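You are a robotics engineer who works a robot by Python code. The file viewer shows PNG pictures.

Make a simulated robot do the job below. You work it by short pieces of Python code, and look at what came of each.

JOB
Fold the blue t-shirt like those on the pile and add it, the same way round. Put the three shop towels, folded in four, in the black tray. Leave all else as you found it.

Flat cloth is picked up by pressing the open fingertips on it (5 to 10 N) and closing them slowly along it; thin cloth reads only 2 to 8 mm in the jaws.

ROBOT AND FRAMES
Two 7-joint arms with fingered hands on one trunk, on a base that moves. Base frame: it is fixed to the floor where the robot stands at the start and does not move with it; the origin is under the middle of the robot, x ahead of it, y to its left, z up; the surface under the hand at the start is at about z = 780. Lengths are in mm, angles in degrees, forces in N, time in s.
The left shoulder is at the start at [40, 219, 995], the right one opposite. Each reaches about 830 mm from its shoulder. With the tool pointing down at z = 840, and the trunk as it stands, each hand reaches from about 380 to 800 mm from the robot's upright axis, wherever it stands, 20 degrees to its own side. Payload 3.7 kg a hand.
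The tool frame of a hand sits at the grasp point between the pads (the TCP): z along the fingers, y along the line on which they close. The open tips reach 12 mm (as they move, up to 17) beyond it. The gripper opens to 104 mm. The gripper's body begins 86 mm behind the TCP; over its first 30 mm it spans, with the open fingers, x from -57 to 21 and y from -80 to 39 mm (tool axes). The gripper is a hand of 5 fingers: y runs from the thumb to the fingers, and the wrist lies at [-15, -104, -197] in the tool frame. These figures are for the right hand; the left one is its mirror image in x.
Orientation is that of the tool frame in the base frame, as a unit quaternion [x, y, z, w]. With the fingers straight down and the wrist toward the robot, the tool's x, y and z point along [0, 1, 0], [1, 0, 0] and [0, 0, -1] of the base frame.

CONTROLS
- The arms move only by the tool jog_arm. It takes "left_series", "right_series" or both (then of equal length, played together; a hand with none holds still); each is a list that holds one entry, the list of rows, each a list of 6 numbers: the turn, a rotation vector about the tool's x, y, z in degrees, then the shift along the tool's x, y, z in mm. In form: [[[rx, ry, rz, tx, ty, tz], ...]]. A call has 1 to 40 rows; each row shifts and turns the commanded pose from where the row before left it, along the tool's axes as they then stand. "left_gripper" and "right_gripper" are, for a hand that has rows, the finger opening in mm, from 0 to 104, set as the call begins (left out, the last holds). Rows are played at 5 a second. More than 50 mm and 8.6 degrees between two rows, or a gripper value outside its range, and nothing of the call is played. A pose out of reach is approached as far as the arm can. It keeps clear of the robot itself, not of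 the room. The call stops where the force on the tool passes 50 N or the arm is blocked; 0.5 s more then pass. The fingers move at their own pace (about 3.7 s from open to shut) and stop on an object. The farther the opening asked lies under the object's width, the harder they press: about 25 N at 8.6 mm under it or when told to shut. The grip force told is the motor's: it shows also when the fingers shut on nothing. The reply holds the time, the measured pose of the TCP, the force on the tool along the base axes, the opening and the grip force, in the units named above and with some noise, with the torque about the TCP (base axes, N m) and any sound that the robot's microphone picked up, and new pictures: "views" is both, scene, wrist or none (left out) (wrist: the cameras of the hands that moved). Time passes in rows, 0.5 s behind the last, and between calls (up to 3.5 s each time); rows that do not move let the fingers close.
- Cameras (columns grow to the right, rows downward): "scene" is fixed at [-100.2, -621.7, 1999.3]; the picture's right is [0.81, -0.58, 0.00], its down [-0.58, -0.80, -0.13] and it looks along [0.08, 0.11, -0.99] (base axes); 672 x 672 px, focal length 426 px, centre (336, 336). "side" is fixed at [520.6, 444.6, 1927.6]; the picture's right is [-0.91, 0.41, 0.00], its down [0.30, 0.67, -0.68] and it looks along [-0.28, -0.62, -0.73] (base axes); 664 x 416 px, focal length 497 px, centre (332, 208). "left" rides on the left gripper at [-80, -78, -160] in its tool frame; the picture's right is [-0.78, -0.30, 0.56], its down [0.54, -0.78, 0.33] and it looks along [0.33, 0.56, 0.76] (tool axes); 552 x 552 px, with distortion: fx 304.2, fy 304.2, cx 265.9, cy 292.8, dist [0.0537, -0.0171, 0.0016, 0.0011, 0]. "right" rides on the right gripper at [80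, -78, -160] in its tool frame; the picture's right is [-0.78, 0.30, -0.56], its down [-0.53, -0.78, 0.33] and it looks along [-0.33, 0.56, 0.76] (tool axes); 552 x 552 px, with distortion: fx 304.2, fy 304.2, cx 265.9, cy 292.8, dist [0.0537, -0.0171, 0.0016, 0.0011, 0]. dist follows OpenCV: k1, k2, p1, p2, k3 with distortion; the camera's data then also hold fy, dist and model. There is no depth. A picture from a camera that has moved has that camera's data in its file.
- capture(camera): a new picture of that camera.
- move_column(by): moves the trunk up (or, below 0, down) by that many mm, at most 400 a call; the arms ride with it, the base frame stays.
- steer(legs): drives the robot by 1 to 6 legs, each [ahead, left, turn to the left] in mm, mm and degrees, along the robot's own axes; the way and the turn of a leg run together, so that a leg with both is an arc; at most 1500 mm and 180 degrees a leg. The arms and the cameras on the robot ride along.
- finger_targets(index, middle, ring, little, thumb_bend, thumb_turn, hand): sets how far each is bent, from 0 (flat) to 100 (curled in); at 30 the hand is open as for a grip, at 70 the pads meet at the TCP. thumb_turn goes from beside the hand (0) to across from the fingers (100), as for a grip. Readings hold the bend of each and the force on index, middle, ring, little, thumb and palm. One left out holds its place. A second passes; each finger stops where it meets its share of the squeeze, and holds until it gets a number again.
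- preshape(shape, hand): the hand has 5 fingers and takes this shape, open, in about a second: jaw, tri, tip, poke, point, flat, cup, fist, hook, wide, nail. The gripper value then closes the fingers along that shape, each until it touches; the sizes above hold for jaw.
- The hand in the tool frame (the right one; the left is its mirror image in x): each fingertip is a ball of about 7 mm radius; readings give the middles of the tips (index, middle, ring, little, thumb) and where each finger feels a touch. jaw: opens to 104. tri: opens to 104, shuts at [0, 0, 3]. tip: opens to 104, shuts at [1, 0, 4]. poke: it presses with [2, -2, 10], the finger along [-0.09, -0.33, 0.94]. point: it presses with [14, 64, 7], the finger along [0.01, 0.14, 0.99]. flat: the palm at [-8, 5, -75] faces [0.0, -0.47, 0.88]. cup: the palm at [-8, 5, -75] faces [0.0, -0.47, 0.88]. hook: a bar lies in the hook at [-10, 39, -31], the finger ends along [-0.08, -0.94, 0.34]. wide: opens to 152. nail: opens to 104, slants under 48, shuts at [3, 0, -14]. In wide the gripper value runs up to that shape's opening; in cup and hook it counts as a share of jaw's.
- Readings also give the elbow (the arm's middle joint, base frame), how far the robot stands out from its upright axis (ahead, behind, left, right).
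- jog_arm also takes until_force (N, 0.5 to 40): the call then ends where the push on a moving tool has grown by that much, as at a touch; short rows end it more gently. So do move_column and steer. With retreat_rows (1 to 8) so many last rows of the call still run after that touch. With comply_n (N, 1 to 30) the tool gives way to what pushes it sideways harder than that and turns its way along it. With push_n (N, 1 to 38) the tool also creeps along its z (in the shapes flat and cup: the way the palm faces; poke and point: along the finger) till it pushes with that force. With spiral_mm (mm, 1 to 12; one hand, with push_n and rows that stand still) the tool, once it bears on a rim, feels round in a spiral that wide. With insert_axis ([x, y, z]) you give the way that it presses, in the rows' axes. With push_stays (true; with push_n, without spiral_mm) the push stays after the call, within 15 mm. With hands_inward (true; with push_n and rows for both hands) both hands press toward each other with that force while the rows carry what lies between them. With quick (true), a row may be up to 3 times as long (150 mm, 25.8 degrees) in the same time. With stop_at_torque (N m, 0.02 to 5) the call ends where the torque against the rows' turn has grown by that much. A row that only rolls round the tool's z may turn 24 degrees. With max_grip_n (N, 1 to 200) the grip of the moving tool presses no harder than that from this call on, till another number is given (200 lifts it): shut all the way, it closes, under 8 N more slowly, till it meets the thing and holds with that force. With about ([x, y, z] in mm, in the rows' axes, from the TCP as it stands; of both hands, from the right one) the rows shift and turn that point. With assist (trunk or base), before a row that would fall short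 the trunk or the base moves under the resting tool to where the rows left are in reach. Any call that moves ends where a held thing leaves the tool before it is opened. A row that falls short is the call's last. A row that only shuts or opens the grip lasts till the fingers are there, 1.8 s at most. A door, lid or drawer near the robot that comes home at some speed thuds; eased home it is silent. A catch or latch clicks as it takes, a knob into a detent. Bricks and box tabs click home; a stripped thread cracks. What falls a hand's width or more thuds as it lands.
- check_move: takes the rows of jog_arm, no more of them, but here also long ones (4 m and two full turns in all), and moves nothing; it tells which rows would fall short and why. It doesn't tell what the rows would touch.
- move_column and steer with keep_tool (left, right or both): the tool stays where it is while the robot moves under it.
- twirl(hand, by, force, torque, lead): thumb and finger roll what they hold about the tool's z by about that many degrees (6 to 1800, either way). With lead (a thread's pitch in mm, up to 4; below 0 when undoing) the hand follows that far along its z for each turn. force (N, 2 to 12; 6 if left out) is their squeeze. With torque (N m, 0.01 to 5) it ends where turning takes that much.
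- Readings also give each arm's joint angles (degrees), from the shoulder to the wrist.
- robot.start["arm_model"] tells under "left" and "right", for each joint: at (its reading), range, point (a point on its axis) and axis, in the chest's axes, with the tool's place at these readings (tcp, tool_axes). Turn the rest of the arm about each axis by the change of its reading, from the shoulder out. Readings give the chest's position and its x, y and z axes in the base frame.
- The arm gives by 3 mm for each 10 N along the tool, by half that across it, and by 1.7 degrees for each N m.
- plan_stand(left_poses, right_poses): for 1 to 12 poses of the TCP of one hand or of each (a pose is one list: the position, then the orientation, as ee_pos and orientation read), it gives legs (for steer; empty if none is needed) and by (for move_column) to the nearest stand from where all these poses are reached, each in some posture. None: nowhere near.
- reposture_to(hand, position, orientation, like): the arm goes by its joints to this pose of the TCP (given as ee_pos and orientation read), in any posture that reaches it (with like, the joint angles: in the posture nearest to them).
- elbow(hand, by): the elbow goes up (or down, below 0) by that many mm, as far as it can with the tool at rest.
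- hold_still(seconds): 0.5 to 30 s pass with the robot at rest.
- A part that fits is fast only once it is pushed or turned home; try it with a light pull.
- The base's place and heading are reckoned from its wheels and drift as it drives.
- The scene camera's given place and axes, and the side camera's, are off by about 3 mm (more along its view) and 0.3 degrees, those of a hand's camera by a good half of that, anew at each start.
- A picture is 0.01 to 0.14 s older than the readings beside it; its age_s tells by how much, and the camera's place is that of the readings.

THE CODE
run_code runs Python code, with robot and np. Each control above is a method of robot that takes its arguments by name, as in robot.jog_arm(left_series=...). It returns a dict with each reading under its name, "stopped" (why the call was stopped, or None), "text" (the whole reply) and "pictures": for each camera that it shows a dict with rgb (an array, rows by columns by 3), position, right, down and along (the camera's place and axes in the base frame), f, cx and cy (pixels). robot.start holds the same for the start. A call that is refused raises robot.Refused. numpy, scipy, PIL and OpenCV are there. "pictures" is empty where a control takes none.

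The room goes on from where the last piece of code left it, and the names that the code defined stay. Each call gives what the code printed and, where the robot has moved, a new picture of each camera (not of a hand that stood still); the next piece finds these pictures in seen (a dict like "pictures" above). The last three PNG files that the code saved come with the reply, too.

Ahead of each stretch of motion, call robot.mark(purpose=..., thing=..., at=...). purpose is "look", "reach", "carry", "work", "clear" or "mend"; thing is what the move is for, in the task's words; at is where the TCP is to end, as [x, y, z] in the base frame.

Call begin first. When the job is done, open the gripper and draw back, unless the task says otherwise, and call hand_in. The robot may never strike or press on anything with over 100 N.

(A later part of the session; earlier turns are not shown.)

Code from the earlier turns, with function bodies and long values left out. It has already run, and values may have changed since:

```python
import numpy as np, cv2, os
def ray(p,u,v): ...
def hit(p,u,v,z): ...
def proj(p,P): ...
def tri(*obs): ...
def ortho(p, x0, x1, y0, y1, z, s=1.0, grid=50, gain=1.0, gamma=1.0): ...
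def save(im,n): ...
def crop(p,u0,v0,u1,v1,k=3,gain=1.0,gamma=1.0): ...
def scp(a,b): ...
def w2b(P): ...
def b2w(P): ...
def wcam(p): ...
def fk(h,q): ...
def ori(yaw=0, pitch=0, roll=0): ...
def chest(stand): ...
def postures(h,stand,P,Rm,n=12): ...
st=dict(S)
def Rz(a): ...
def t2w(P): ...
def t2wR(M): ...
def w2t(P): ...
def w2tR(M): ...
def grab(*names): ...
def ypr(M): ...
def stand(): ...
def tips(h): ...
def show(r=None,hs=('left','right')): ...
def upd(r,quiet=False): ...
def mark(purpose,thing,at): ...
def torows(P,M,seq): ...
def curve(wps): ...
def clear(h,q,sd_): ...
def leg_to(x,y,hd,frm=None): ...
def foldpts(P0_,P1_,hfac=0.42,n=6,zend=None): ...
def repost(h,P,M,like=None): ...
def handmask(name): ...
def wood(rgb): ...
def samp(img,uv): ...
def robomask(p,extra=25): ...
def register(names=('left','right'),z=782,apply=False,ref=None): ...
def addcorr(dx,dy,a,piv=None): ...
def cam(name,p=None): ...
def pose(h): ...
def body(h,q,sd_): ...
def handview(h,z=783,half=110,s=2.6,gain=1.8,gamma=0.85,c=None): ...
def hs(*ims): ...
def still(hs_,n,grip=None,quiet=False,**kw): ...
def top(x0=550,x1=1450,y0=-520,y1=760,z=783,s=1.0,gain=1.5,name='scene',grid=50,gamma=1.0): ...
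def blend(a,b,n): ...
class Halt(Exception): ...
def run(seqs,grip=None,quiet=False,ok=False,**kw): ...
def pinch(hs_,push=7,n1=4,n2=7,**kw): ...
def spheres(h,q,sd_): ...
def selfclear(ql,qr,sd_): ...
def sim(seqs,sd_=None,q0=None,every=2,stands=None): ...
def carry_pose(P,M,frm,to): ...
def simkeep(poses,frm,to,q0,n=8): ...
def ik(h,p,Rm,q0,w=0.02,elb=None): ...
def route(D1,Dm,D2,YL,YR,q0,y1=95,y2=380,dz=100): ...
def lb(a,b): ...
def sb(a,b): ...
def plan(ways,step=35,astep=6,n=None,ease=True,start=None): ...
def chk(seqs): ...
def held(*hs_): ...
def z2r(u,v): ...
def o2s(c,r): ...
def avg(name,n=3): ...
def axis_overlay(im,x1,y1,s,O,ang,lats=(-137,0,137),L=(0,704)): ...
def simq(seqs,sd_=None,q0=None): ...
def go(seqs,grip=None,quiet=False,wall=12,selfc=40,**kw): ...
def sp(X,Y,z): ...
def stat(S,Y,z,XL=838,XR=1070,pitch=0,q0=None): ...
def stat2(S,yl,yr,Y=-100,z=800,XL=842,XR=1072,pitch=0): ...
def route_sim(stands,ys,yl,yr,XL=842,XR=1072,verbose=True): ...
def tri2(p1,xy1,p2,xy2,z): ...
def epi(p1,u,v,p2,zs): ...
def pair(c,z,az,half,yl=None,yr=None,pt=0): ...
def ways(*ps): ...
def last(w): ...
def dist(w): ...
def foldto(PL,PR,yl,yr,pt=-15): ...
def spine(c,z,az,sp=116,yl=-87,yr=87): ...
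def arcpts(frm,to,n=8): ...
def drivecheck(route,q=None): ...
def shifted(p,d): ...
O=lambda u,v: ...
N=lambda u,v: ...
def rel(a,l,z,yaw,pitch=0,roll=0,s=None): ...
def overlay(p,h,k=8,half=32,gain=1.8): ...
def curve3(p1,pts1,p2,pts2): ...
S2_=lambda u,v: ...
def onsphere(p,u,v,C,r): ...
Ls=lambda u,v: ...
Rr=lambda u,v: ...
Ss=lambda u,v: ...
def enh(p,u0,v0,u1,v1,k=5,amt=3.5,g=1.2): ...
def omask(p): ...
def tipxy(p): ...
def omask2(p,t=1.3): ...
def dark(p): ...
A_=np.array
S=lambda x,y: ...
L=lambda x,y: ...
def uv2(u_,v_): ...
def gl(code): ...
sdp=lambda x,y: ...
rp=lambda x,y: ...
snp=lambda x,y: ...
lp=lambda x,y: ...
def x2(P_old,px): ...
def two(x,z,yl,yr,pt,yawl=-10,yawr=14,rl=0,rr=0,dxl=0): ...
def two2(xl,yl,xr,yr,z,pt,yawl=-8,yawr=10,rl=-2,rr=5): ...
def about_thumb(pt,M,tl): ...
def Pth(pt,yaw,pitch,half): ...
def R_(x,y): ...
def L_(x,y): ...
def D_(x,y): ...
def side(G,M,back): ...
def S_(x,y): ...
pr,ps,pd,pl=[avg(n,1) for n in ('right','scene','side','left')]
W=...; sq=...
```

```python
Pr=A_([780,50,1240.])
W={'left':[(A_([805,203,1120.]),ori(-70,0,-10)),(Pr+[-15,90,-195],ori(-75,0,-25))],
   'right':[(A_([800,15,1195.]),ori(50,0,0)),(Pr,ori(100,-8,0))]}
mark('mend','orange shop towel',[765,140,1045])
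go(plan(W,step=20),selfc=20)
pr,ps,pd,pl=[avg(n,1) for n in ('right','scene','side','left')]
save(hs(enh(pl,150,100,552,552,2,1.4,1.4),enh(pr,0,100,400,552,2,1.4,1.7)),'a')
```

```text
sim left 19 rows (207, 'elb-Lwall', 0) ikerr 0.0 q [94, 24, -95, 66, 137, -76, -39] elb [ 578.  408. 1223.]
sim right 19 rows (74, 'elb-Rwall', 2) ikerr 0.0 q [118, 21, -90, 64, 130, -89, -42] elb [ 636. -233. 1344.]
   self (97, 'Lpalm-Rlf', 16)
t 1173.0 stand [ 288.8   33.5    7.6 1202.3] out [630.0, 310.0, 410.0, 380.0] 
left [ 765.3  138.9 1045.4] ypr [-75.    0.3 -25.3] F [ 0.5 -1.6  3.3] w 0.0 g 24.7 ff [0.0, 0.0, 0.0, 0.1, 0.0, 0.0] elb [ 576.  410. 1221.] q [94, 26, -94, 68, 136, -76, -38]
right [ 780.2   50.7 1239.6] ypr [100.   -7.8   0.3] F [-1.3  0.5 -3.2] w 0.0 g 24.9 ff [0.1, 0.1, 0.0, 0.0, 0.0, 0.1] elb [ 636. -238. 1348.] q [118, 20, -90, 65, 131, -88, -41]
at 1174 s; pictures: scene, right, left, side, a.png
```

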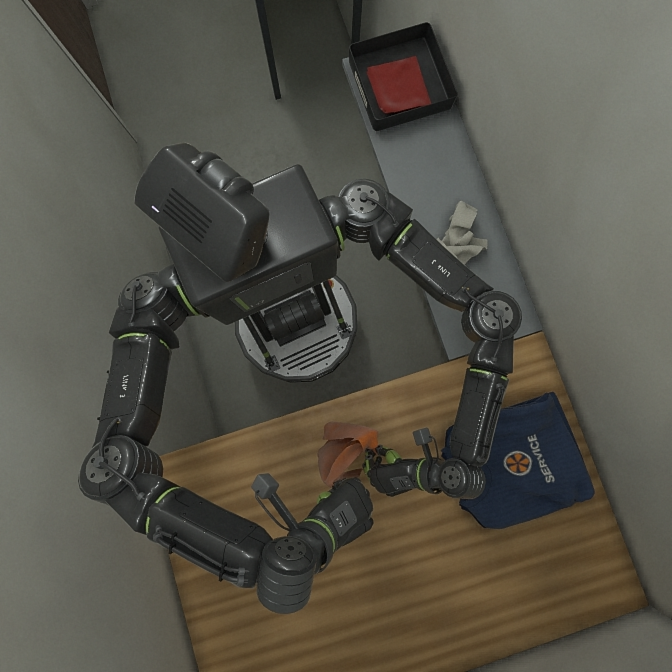

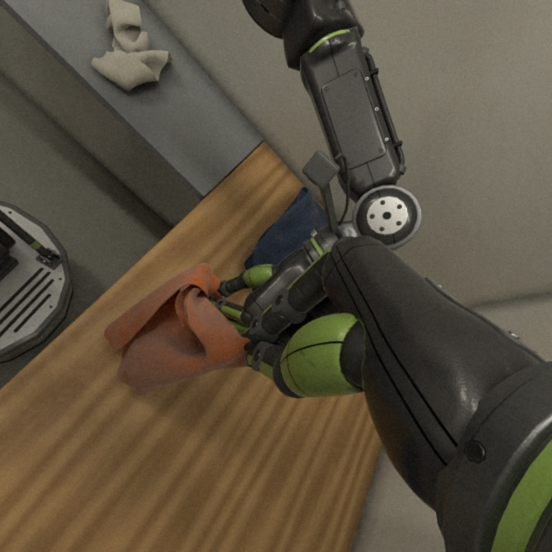

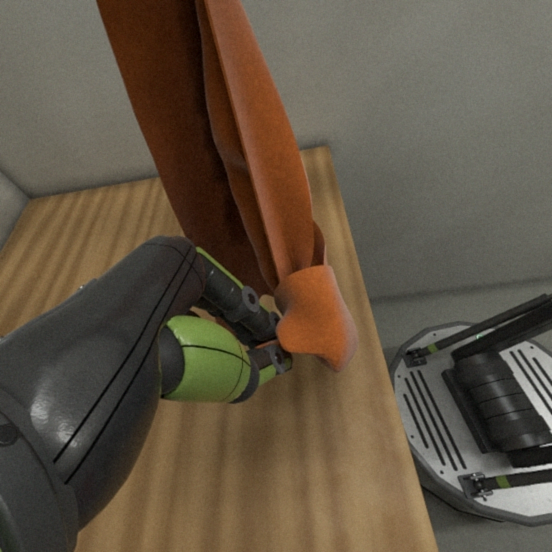

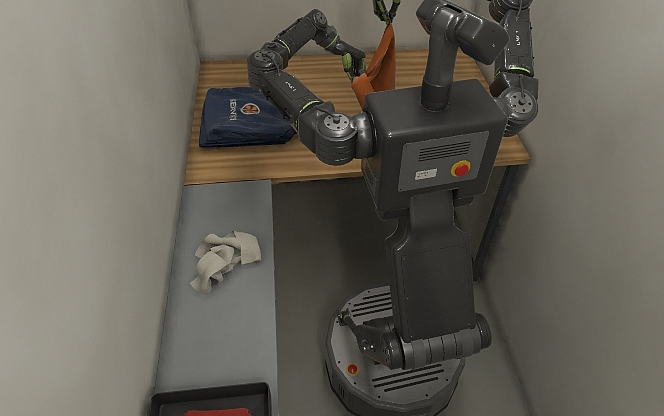

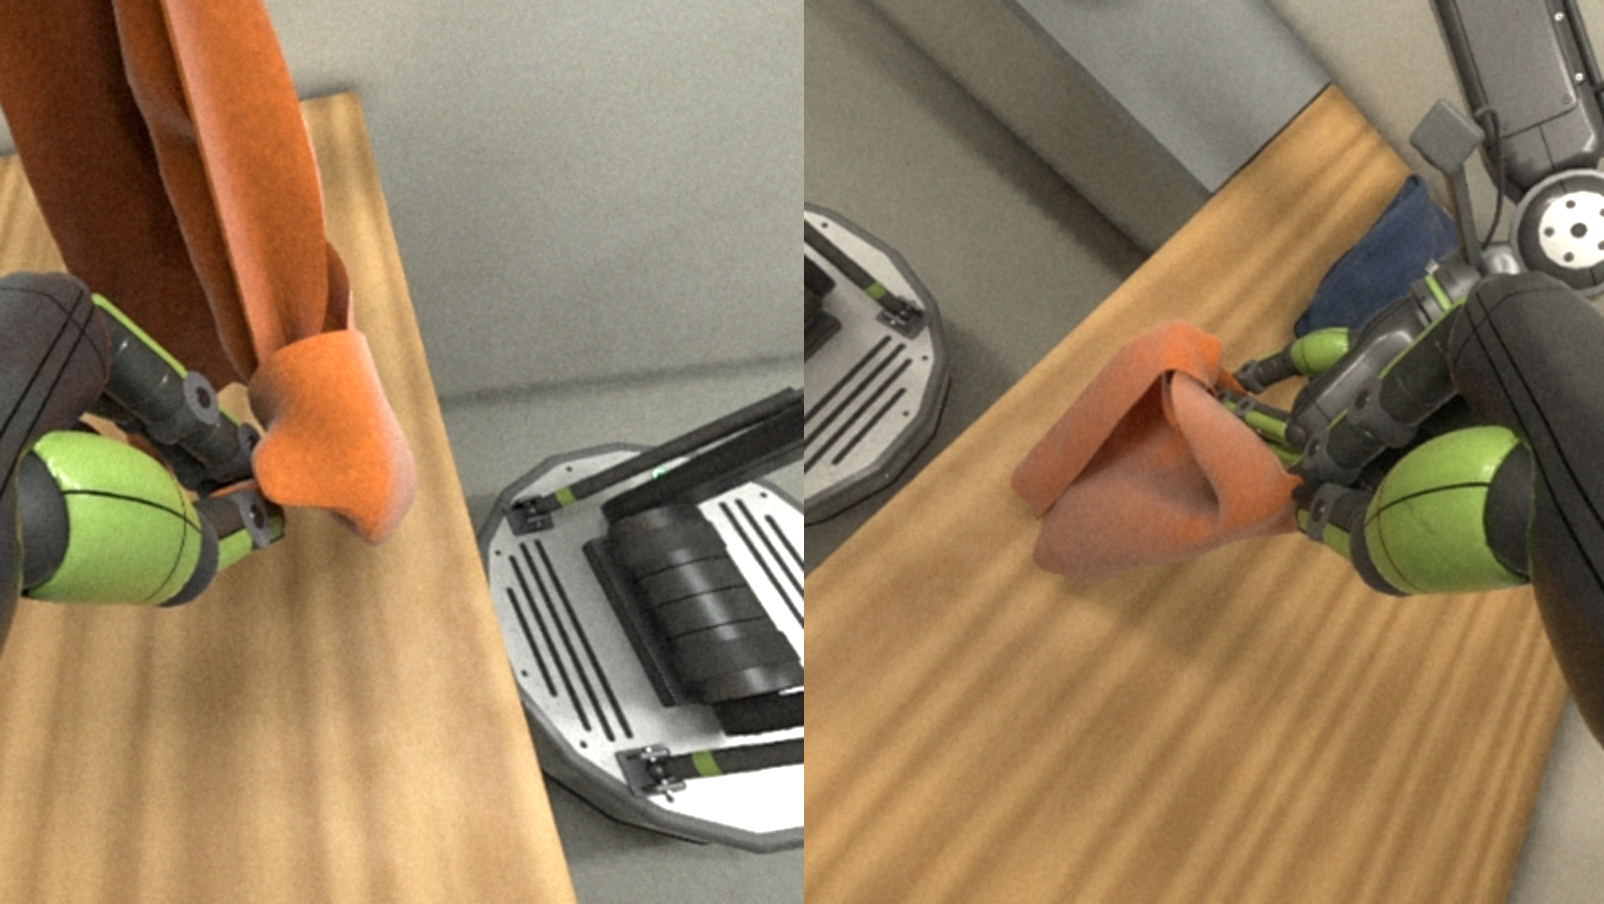

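```python
W={'left':[(A_([765,128,1050.]),ori(-75,0,-25))]}
sq=plan(W,n=2);sq['left']+=[sq['left'][-1]]*2
run(sq,grip={'left':32},quiet=True)
W={'left':[(A_([775,165,1055.]),ori(-62,0,-35)),(A_([790,220,1010.]),ori(-30,0,-60))]}
go(plan(W,step=20),selfc=20)
upd(robot.hold_still(seconds=1.2),True)
pr,ps,pd,pl=[avg(n,1) for n in ('right','scene','side','left')]
save(hs(enh(pl,150,50,552,502,2,1.4,1.6),enh(ps,290,400,420,520,7,1.5,1.6)),'a')
```

```text
sim left 12 rows (170, 'elb-Lwall', 11) ikerr 0.0 q [68, 42, -71, 68, 138, -65, -10] elb [ 504.  485. 1113.]
   self (86, 'Lcam-Rif', 0)
t 1180.9 stand [ 288.8   33.5    7.6 1200.9] out [610.0, 320.0, 500.0, 380.0] 
left [ 789.8  220.4 1010.1] ypr [-29.5  -0.5 -59.7] F [-0.6 -0.8  1.4] w 33.3 g 0.0 ff [0.1, 0.1, 0.0, 0.0, 0.0, 0.0] elb [ 502.  487. 1128.] q [71, 44, -77, 69, 143, -63, -12]
right [ 780.4   50.5 1240.1] ypr [99.8 -7.9  0.2] F [-1.1 -0.5 -1. ] w 0.0 g 24.7 ff [0.0, 0.1, 0.1, 0.1, 0.0, 0.0] elb [ 635. -237. 1347.] q [119, 20, -90, 65, 131, -88, -41]
at 1183 s; pictures: scene, left, side, a.png
```

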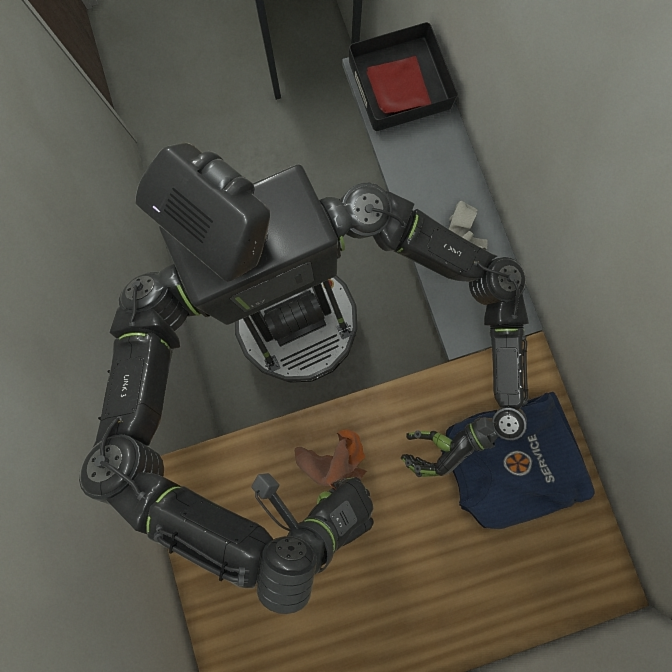

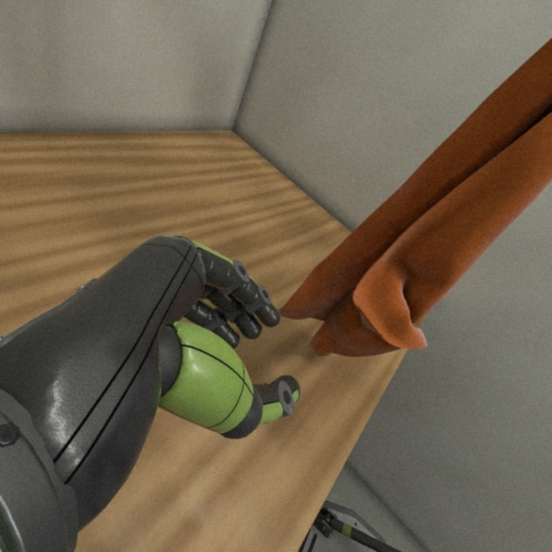

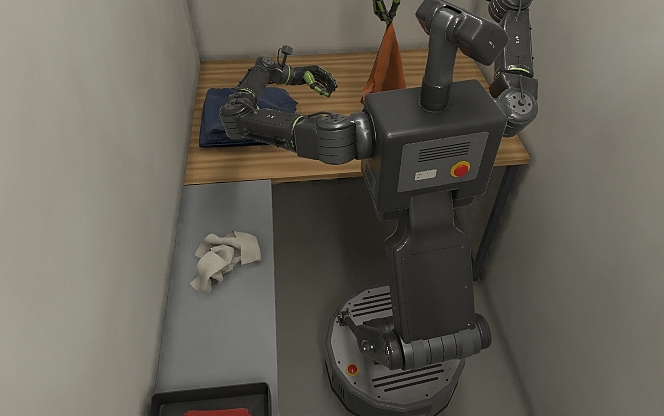

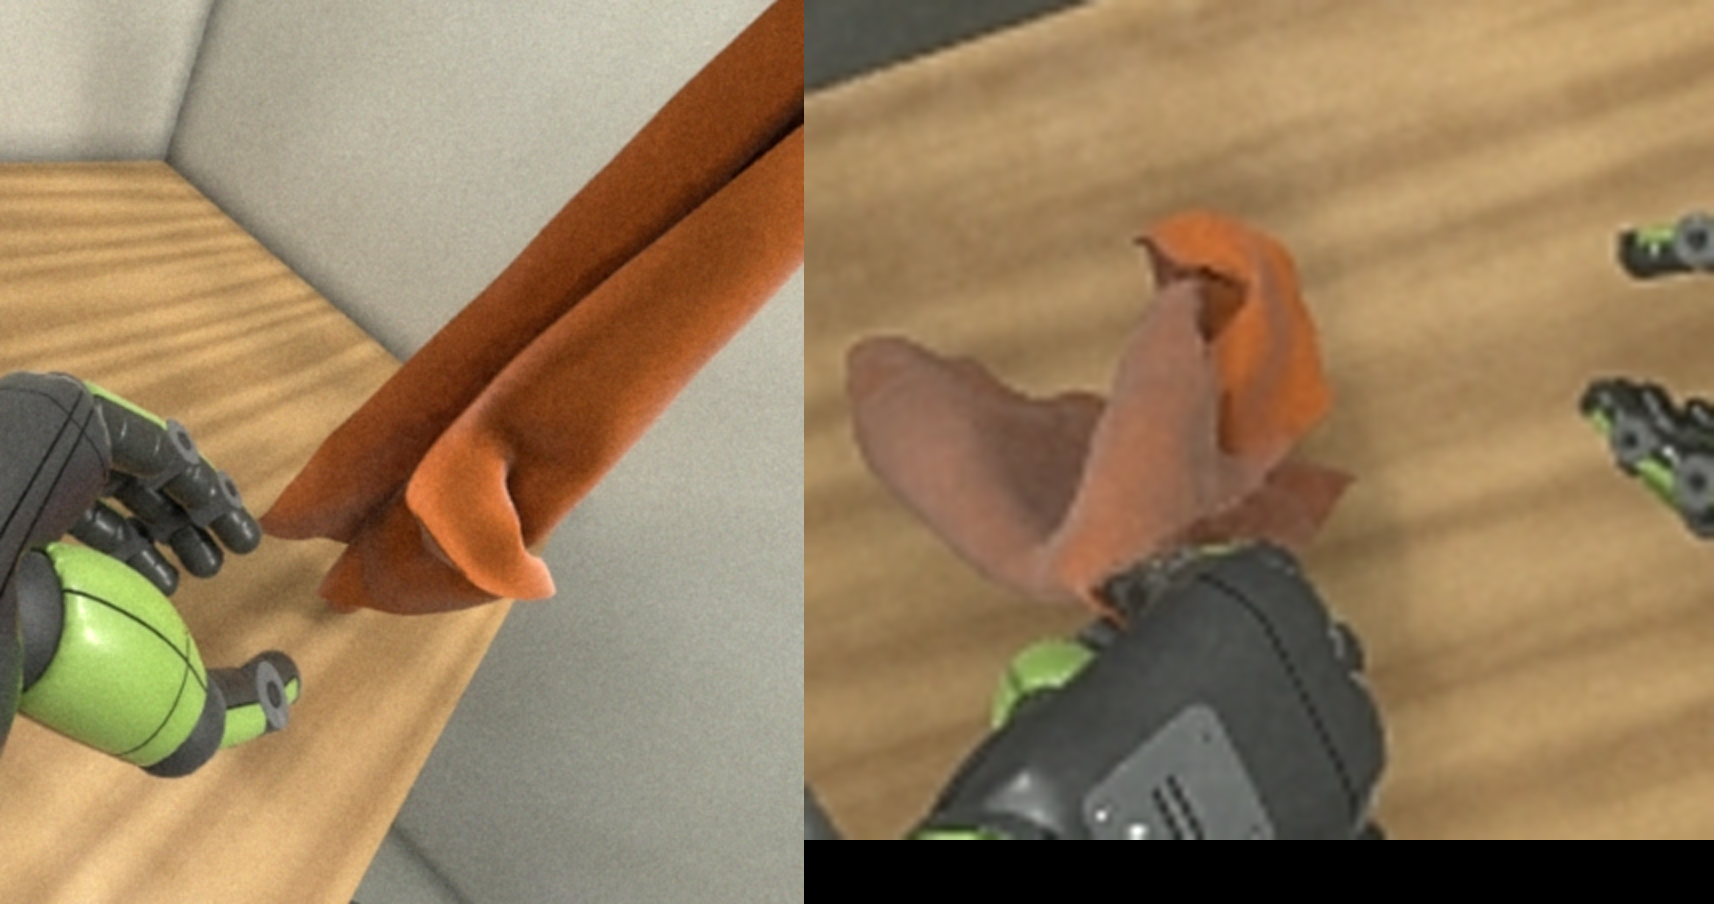

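```python
pr,ps,pd,pl=[avg(n,3) for n in ('right','scene','side','left')]
save(hs(enh(pl,290,200,470,380,5,1.8,1.7),enh(pr,60,230,260,420,4,1.8,1.9)),'a')
save(hs(enh(ps,310,420,380,490,12,1.8,1.6),enh(pd,345,20,415,110,9,1.8,1.6)),'b')
```

```text
at 1183 s; pictures: a.png, b.png
```

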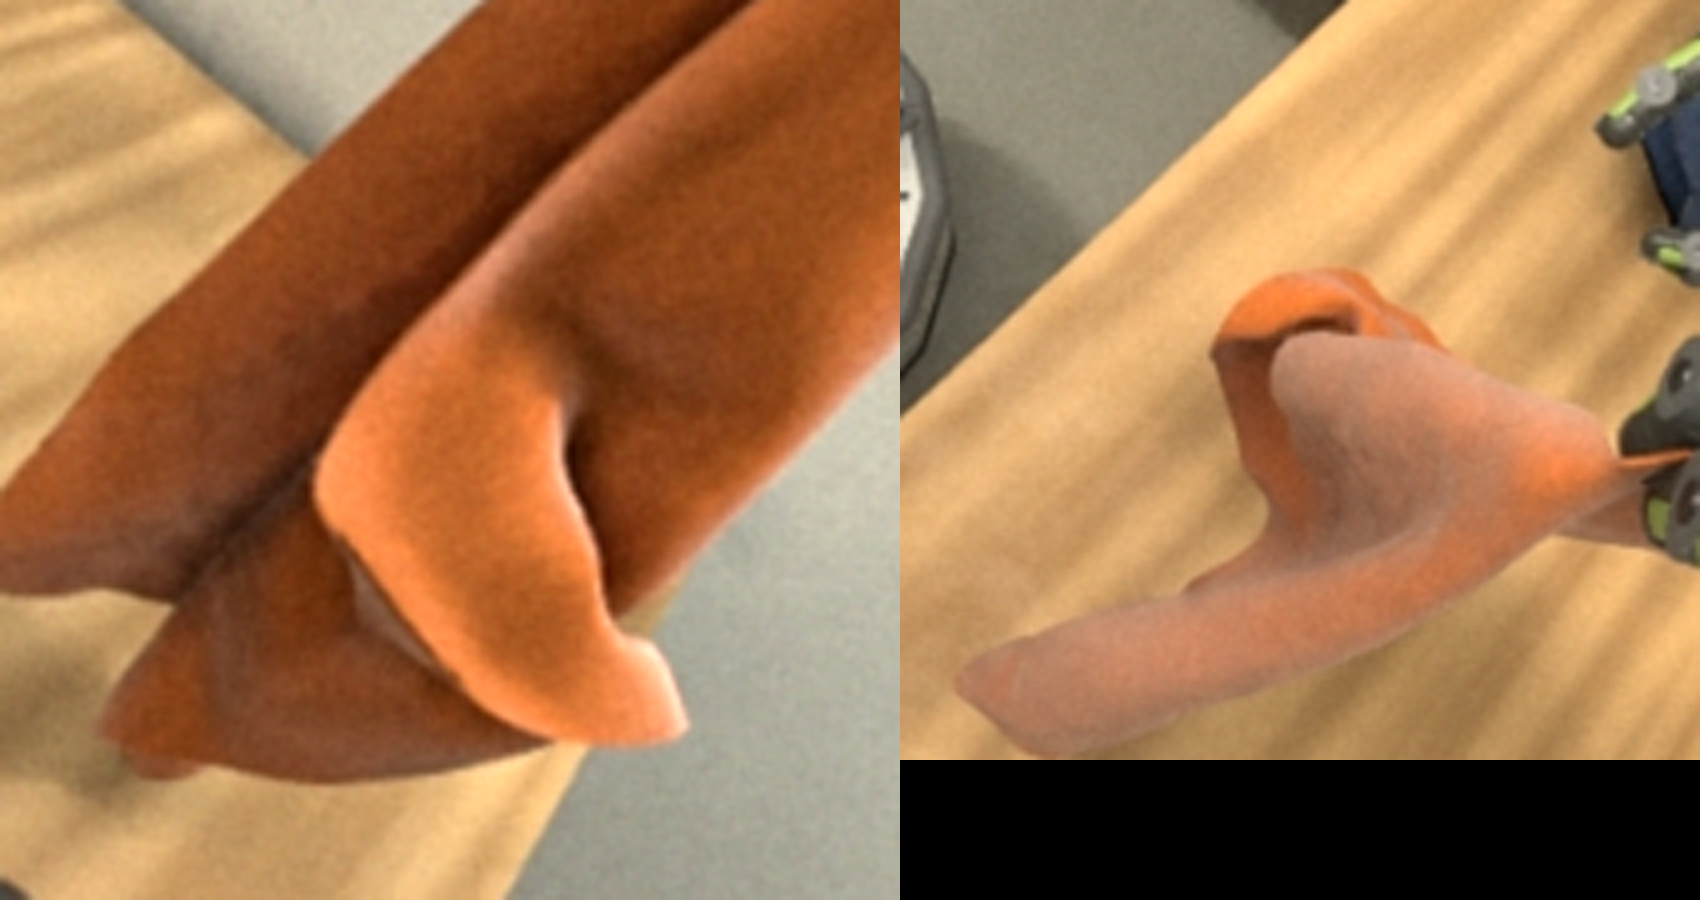

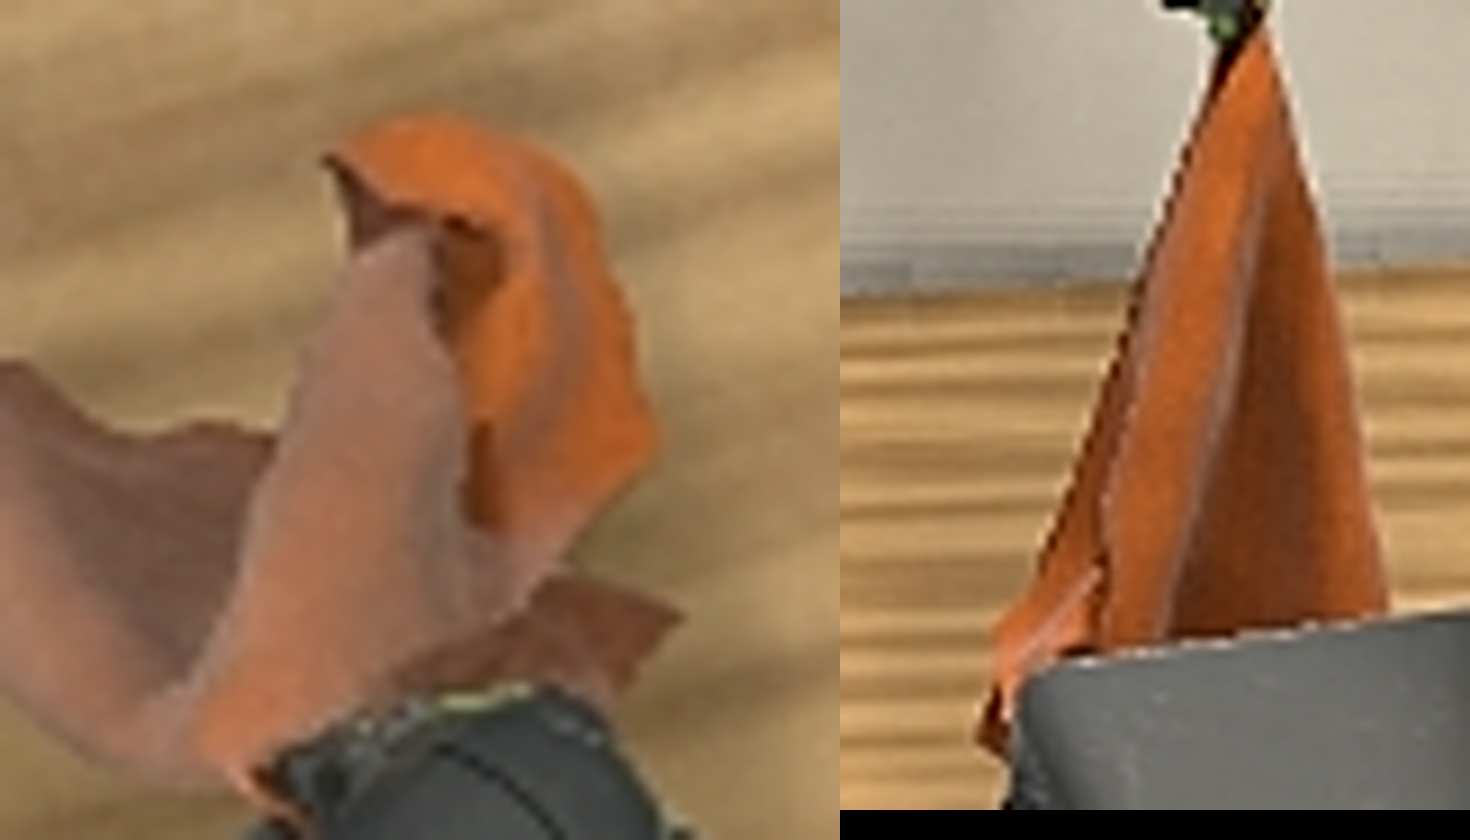

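```python
def L_(x,y): return (pl,290+(x+.5)/5-.5,200+(y+.5)/5-.5)
def S_(x,y): return (ps,310+(x+.5)/12-.5,420+(y+.5)/12-.5)
print('D',tri((pl,280.5,312),S_(688,615)))
print('P1',tri(L_(315,480),S_(660,440)),'P2',tri(L_(688,725),S_(325,158)))
print('bottom edge',curve3(pl,[(300,318),(322,320)],ps,[S_(*q)[1:] for q in [(688,615),(610,590),(540,570),(400,530)]]))
print('lip',curve3(pl,[(300,287),(315,267),(345,240)],ps,[S_(*q)[1:] for q in [(688,615),(650,660),(610,705),(500,760)]]))
save(enh(pl,250,200,400,360,6,2,2.0),'a')
```

```text
D (array([825.6, 110.3, 930.3]), [0.7, 0.7])
P1 (array([ 780.2,  114.2, 1009.8]), [1.1, 1.1]) P2 (array([708. ,  70.9, 997.1]), [3.7, 3.7])
bottom edge [(array([808.6,  80.5, 916.5]), 0.0), (array([791.8,  59.7, 920.6]), 4.6)]
lip [(array([826.4,  98.5, 964.5]), 0.0), (array([832.2,  69.6, 975.6]), 0.6), (array([ 823.7,   69.2, 1021.6]), 1.8)]
at 1183 s; pictures: a.png
```

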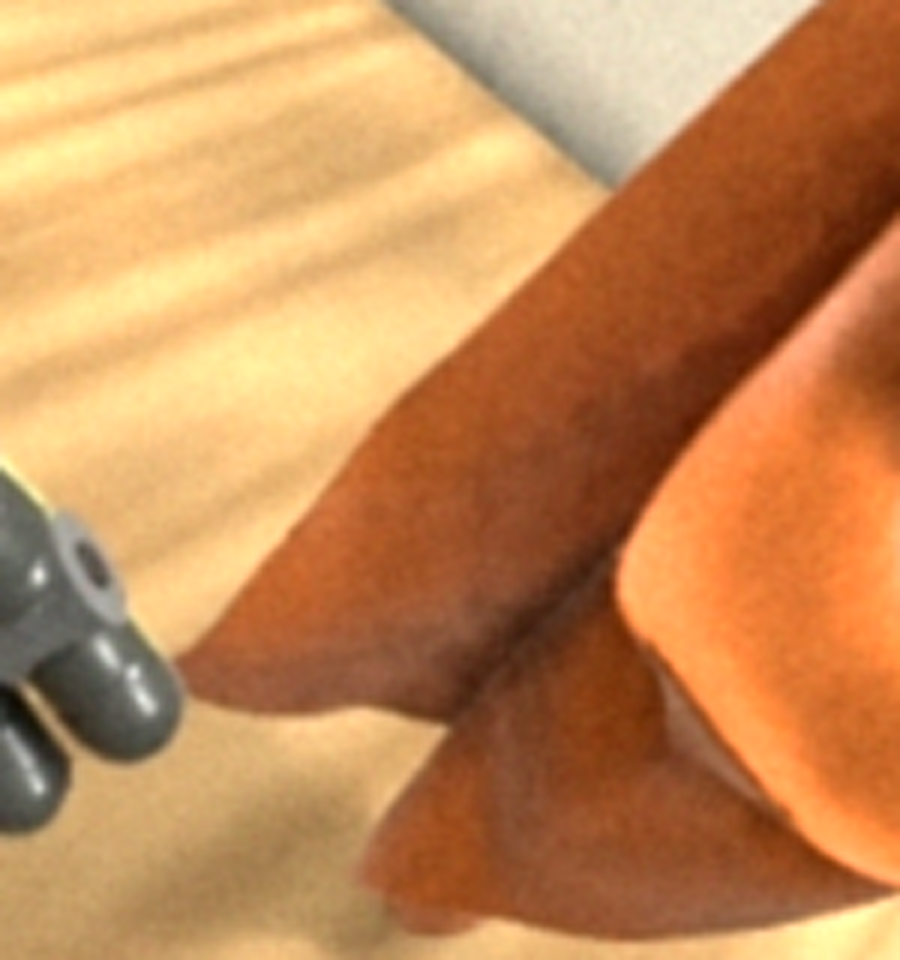

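```python
G=A_([819,91,944.]);ML=ori(-28,0,-70)
mark('mend','orange shop towel',G)
W={'left':[side(G,ML,80),side(G,ML,40),side(G,ML,12)]}
go(plan(W,step=16),selfc=20)
pr,ps,pd,pl=[avg(n,2) for n in ('right','scene','side','left')]
save(hs(enh(pl,180,220,400,440,4,1.6,1.8),enh(ps,330,430,410,510,11,1.6,1.6)),'a')
```

```text
sim left 13 rows (139, 'palm-table', 12) ikerr 0.0 q [59, 22, -65, 53, 137, -59, -12] elb [ 545.  394. 1053.]
   self (202, 'Lelb-chest', 12)
t 1186.7 stand [ 288.8   33.5    7.6 1201.7] out [630.0, 310.0, 410.0, 380.0] 
left [824.5 100.5 948.8] ypr [-27.9  -0.1 -70.3] F [-0.5 -0.9  1.9] w 33.3 g 0.1 ff [0.0, 0.1, 0.1, 0.0, 0.0, 0.1] elb [ 543.  396. 1054.] q [59, 24, -66, 55, 137, -58, -12]
right [ 780.5   49.8 1240.1] ypr [99.8 -7.9  0.2] F [-0.4 -0.  -0.6] w 0.0 g 25.4 ff [0.0, 0.1, 0.0, 0.0, 0.0, 0.1] elb [ 635. -238. 1348.] q [118, 20, -90, 65, 131, -88, -41]
at 1187 s; pictures: scene, left, side, a.png
```

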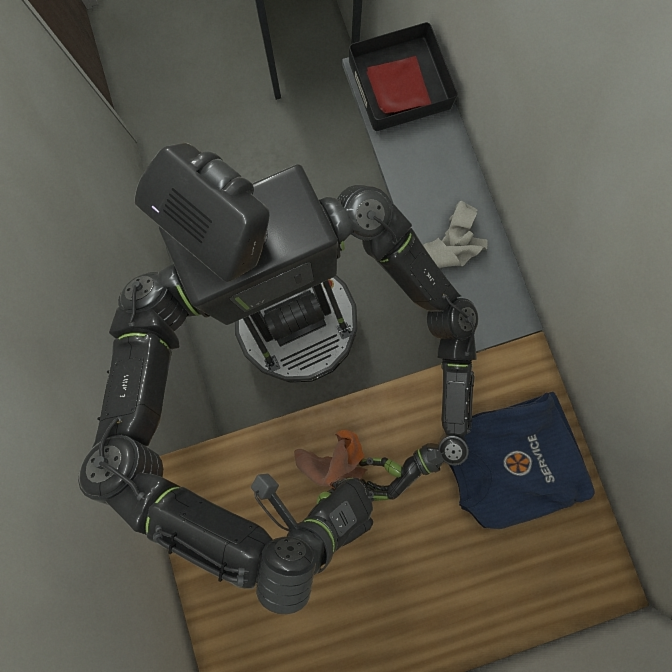

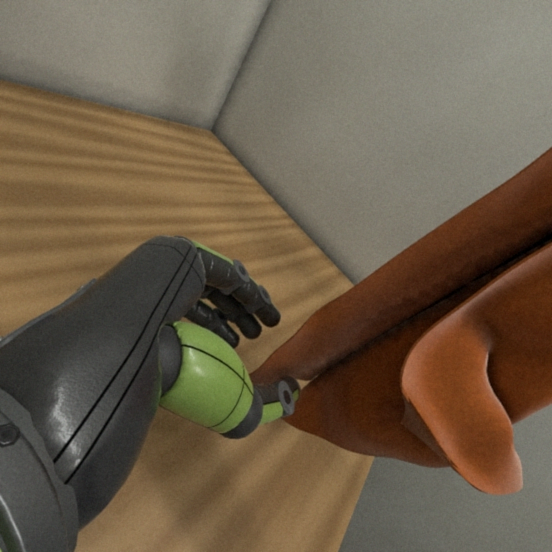

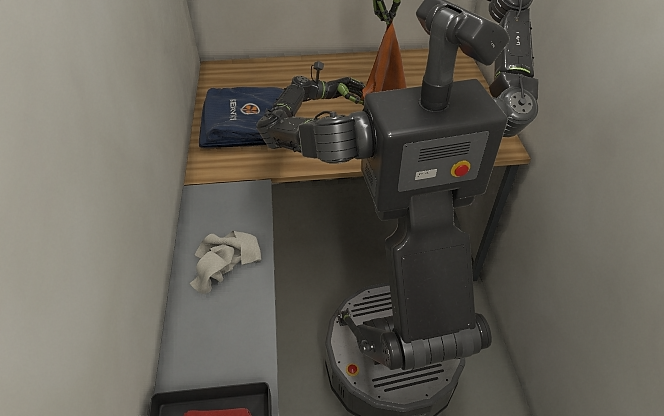

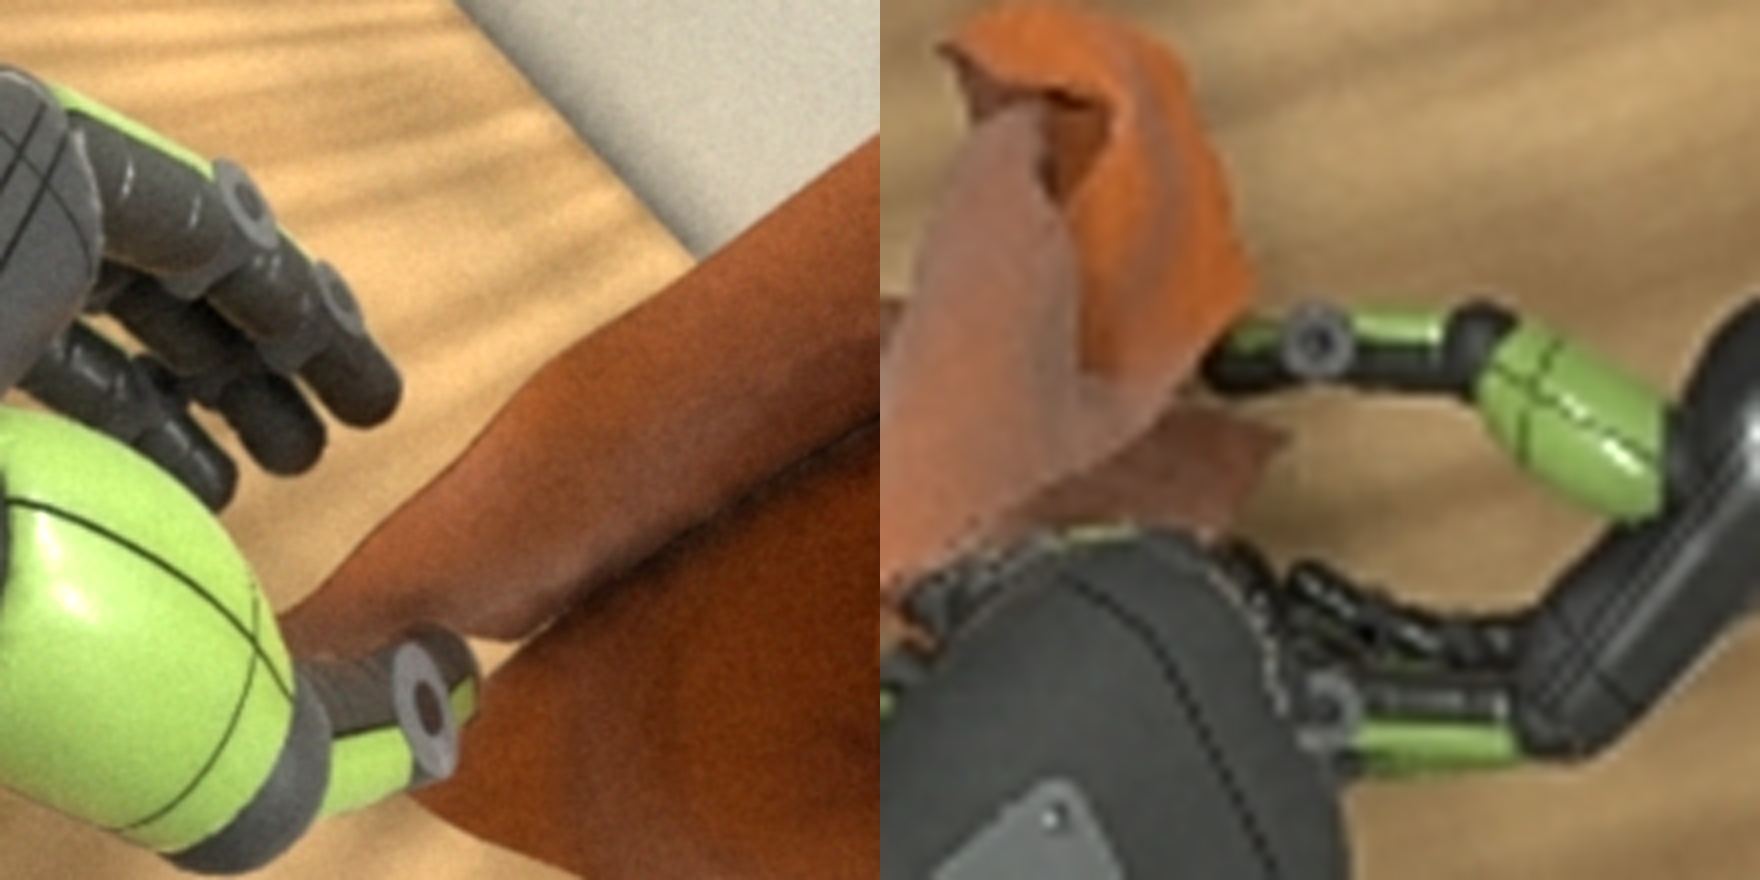

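```python
sq=plan({'left':[side(G+[0,0,1],ML,-2)]},n=3)
run(sq,quiet=True)
still(['left'],7,{'left':0});print(st['left_fingertips'])
pr,ps,pd,pl=[avg(n,2) for n in ('right','scene','side','left')]
save(hs(enh(pl,180,220,400,440,4,1.6,1.8),enh(ps,330,430,410,510,11,1.6,1.6)),'a')
```

```text
t 1190.3 stand [ 288.8   33.5    7.6 1201.7] out [620.0, 310.0, 410.0, 380.0] 
left [818.4  89.6 944.6] ypr [-27.9  -0.1 -70.3] F [-0.5 -0.7  2.3] w 0.0 g 24.5 ff [0.0, 0.1, 0.0, 0.0, 0.0, 0.1] elb [ 539.  396. 1050.] q [58, 24, -66, 57, 136, -56, -12]
right [ 780.4   49.8 1240. ] ypr [99.8 -7.8  0.2] F [-0.5 -0.3 -1.1] w 0.0 g 24.5 ff [0.0, 0.0, 0.0, 0.0, 0.0, 0.0] elb [ 635. -238. 1348.] q [118, 20, -90, 65, 131, -88, -41]
[[-5.9, 2.1, 3.9], [10.9, -0.4, 4.1], [27.3, -1.9, 0.1], [43.6, 1.7, -12.4], [-1.5, -7.5, 3.0]]
at 1192 s; pictures: scene, left, side, a.png
```

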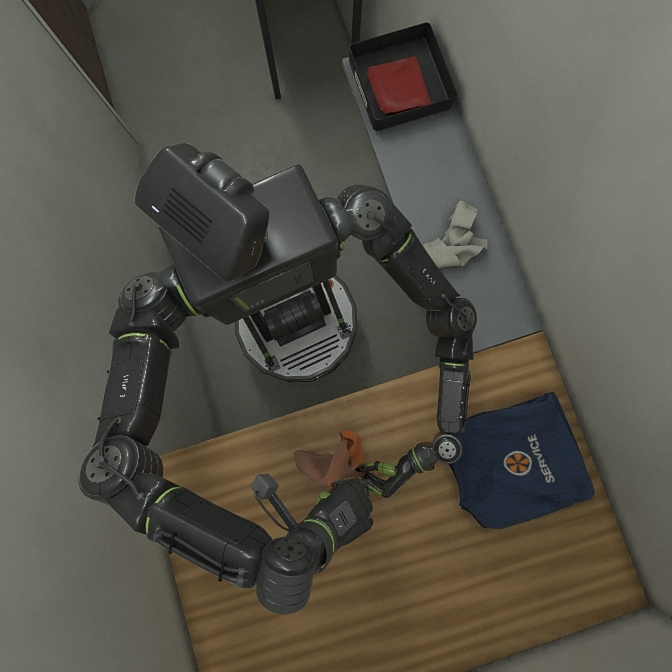

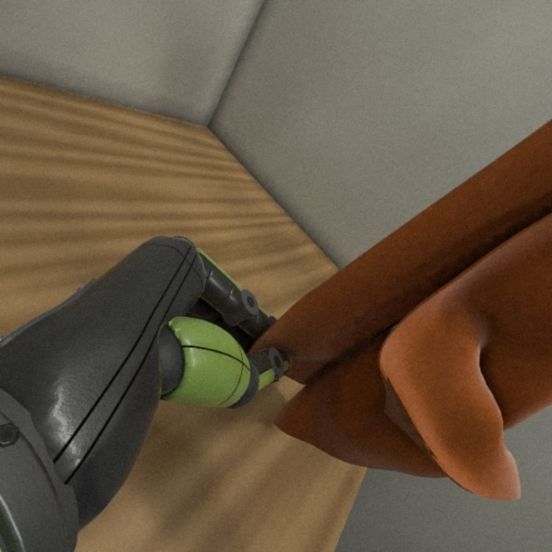

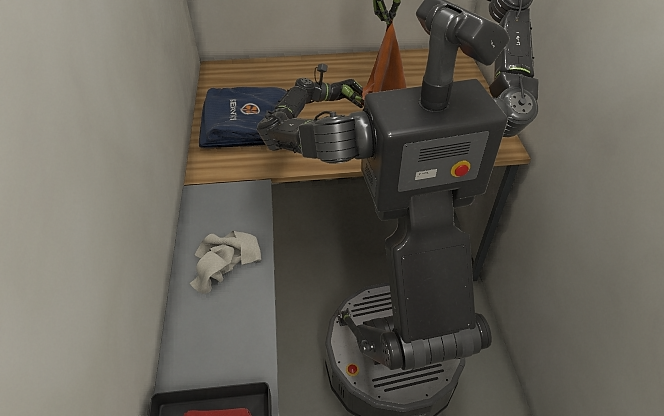

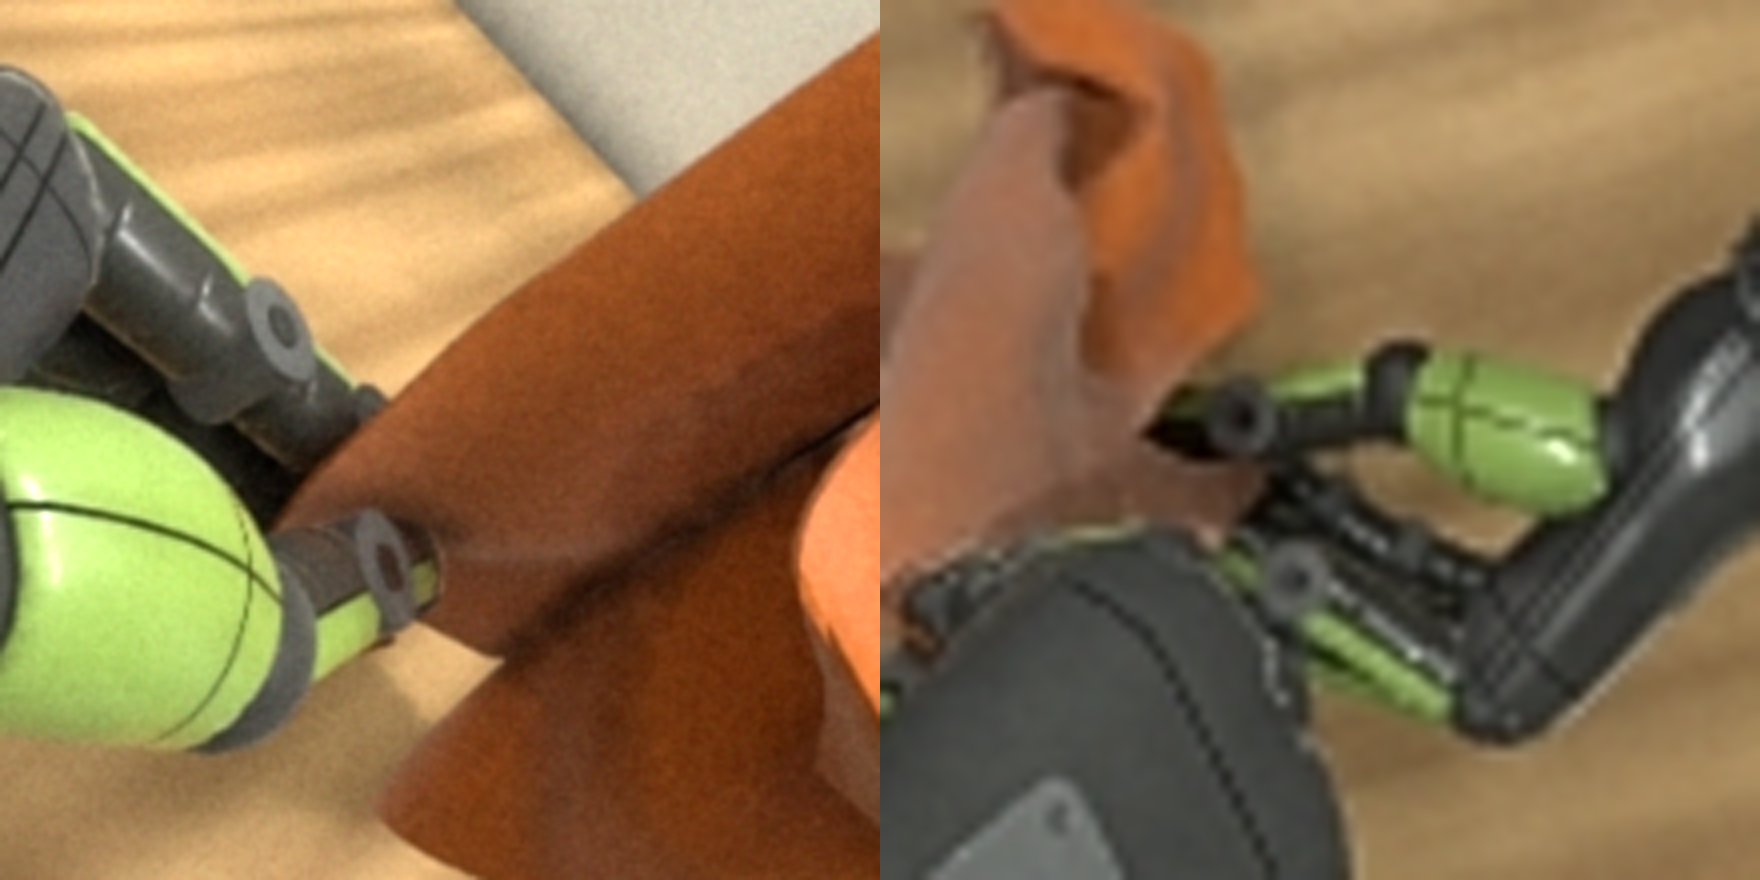

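```python
def lev(X,z,yr,pr_,rr=0,yl=232,yrr=-53,pl_=0): return {'left':(A_([X,yl,z],float),ori(-10,pl_,0)),'right':(A_([X,yrr,z],float),ori(yr,pr_,rr))}
for yr,p_,rr in [(90,40,0),(70,30,0),(60,20,15),(90,20,0)]:
    W={'left':[(A_([850,170,1010.]),ori(-22,0,-45)),lev(900,1150,yr,p_,rr)['left']],'right':[(A_([840,15,1225.]),ori((100+yr)/2,p_/2-4,rr/2)),lev(900,1150,yr,p_,rr)['right']]}
    sq=plan(W,step=22);q,t,c,s_,e=simq(sq);print(yr,p_,t,max(np.linalg.norm(a[0]-b[0]) for a,b in zip(sq['left'],sq['right'])))
```

```text
90 40 sim left 16 rows (143, 'palm-table', 0) ikerr 0.0 q [107, 27, -92, 70, 86, -68, 28] elb [ 560.  418. 1288.]
sim right 16 rows (80, 'elb-Rwall', 15) ikerr 0.0 q [79, 37, -56, 52, 138, -78, -71] elb [ 637. -320. 1164.]
   self (189, 'Lcam-Rif', 8)
 296.90345561788513
70 30 sim left 16 rows (143, 'palm-table', 0) ikerr 0.0 q [107, 27, -92, 70, 86, -68, 28] elb [ 560.  418. 1288.]
sim right 16 rows (32, 'elb-Rwall', 15) ikerr 0.0 q [93, 51, -83, 77, 136, -48, -51] elb [ 600. -380. 1218.]
   self (183, 'Lcam-Rif', 8)
 296.90345561788513
60 20 sim left 16 rows (143, 'palm-table', 0) ikerr 0.0 q [107, 27, -92, 70, 86, -68, 28] elb [ 560.  418. 1288.]
sim right 16 rows (52, 'elb-Rwall', 15) ikerr 0.0 q [100, 47, -91, 72, 134, -53, -29] elb [ 611. -363. 1244.]
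   self (183, 'Lcam-Rif', 8)
 296.90345561788513
90 20 sim left 16 rows (143, 'palm-table', 0) ikerr 0.0 q [107, 27, -92, 70, 86, -68, 28] elb [ 560.  418. 1288.]
sim right 16 rows (102, 'elb-Rwall', 15) ikerr 0.0 q [96, 36, -81, 51, 138, -79, -66] elb [ 644. -308. 1235.]
   self (178, 'Lcam-Rif', 8)
 296.90345561788513
at 1192 s; pictures: none, as the robot has not moved
```

```python
yr,p_=90,30
W={'left':[(A_([850,170,1010.]),ori(-22,0,-45)),lev(900,1150,yr,p_)['left']],'right':[(A_([840,15,1222.]),ori(95,10,0)),lev(900,1150,yr,p_)['right']]}
mark('work','orange shop towel',[900,90,1150])
go(plan(W,step=22),selfc=20)
upd(robot.hold_still(seconds=0.8),True)
pr,ps,pd,pl=[avg(n,1) for n in ('right','scene','side','left')]
save(hs(enh(pl,150,50,552,502,2,1.4,1.5),enh(pr,0,100,400,552,2,1.4,1.8)),'a')
save(hs(enh(ps,280,440,460,570,5,1.5,1.6),enh(pd,310,20,440,120,6,1.5,1.6)),'b')
```

```text
sim left 16 rows (143, 'palm-table', 0) ikerr 0.0 q [107, 27, -92, 70, 86, -68, 28] elb [ 560.  418. 1288.]
sim right 16 rows (87, 'elb-Rwall', 15) ikerr 0.0 q [88, 37, -69, 52, 138, -78, -69] elb [ 641. -318. 1200.]
   self (182, 'Lcam-Rif', 8)
t 1196.1 stand [ 288.8   33.5    7.6 1201.3] out [680.0, 310.0, 420.0, 470.0] 
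left [ 897.7  231.  1151. ] ypr [-9.9  0.3  0.3] F [ 0.  -0.1 -0.1] w 0.0 g 24.9 ff [0.0, 0.0, 0.0, 0.0, 0.1, 0.0] elb [ 556.  421. 1287.] q [107, 28, -91, 73, 84, -69, 30]
right [ 900.3  -52.6 1150.8] ypr [90.2 29.5 -0.1] F [-0.9 -0.5 -0.5] w 0.0 g 25.6 ff [0.1, 0.0, 0.0, 0.0, 0.0, 0.1] elb [ 639. -330. 1213.] q [91, 39, -76, 54, 143, -75, -69]
at 1198 s; pictures: scene, right, left, side, a.png, b.png
```

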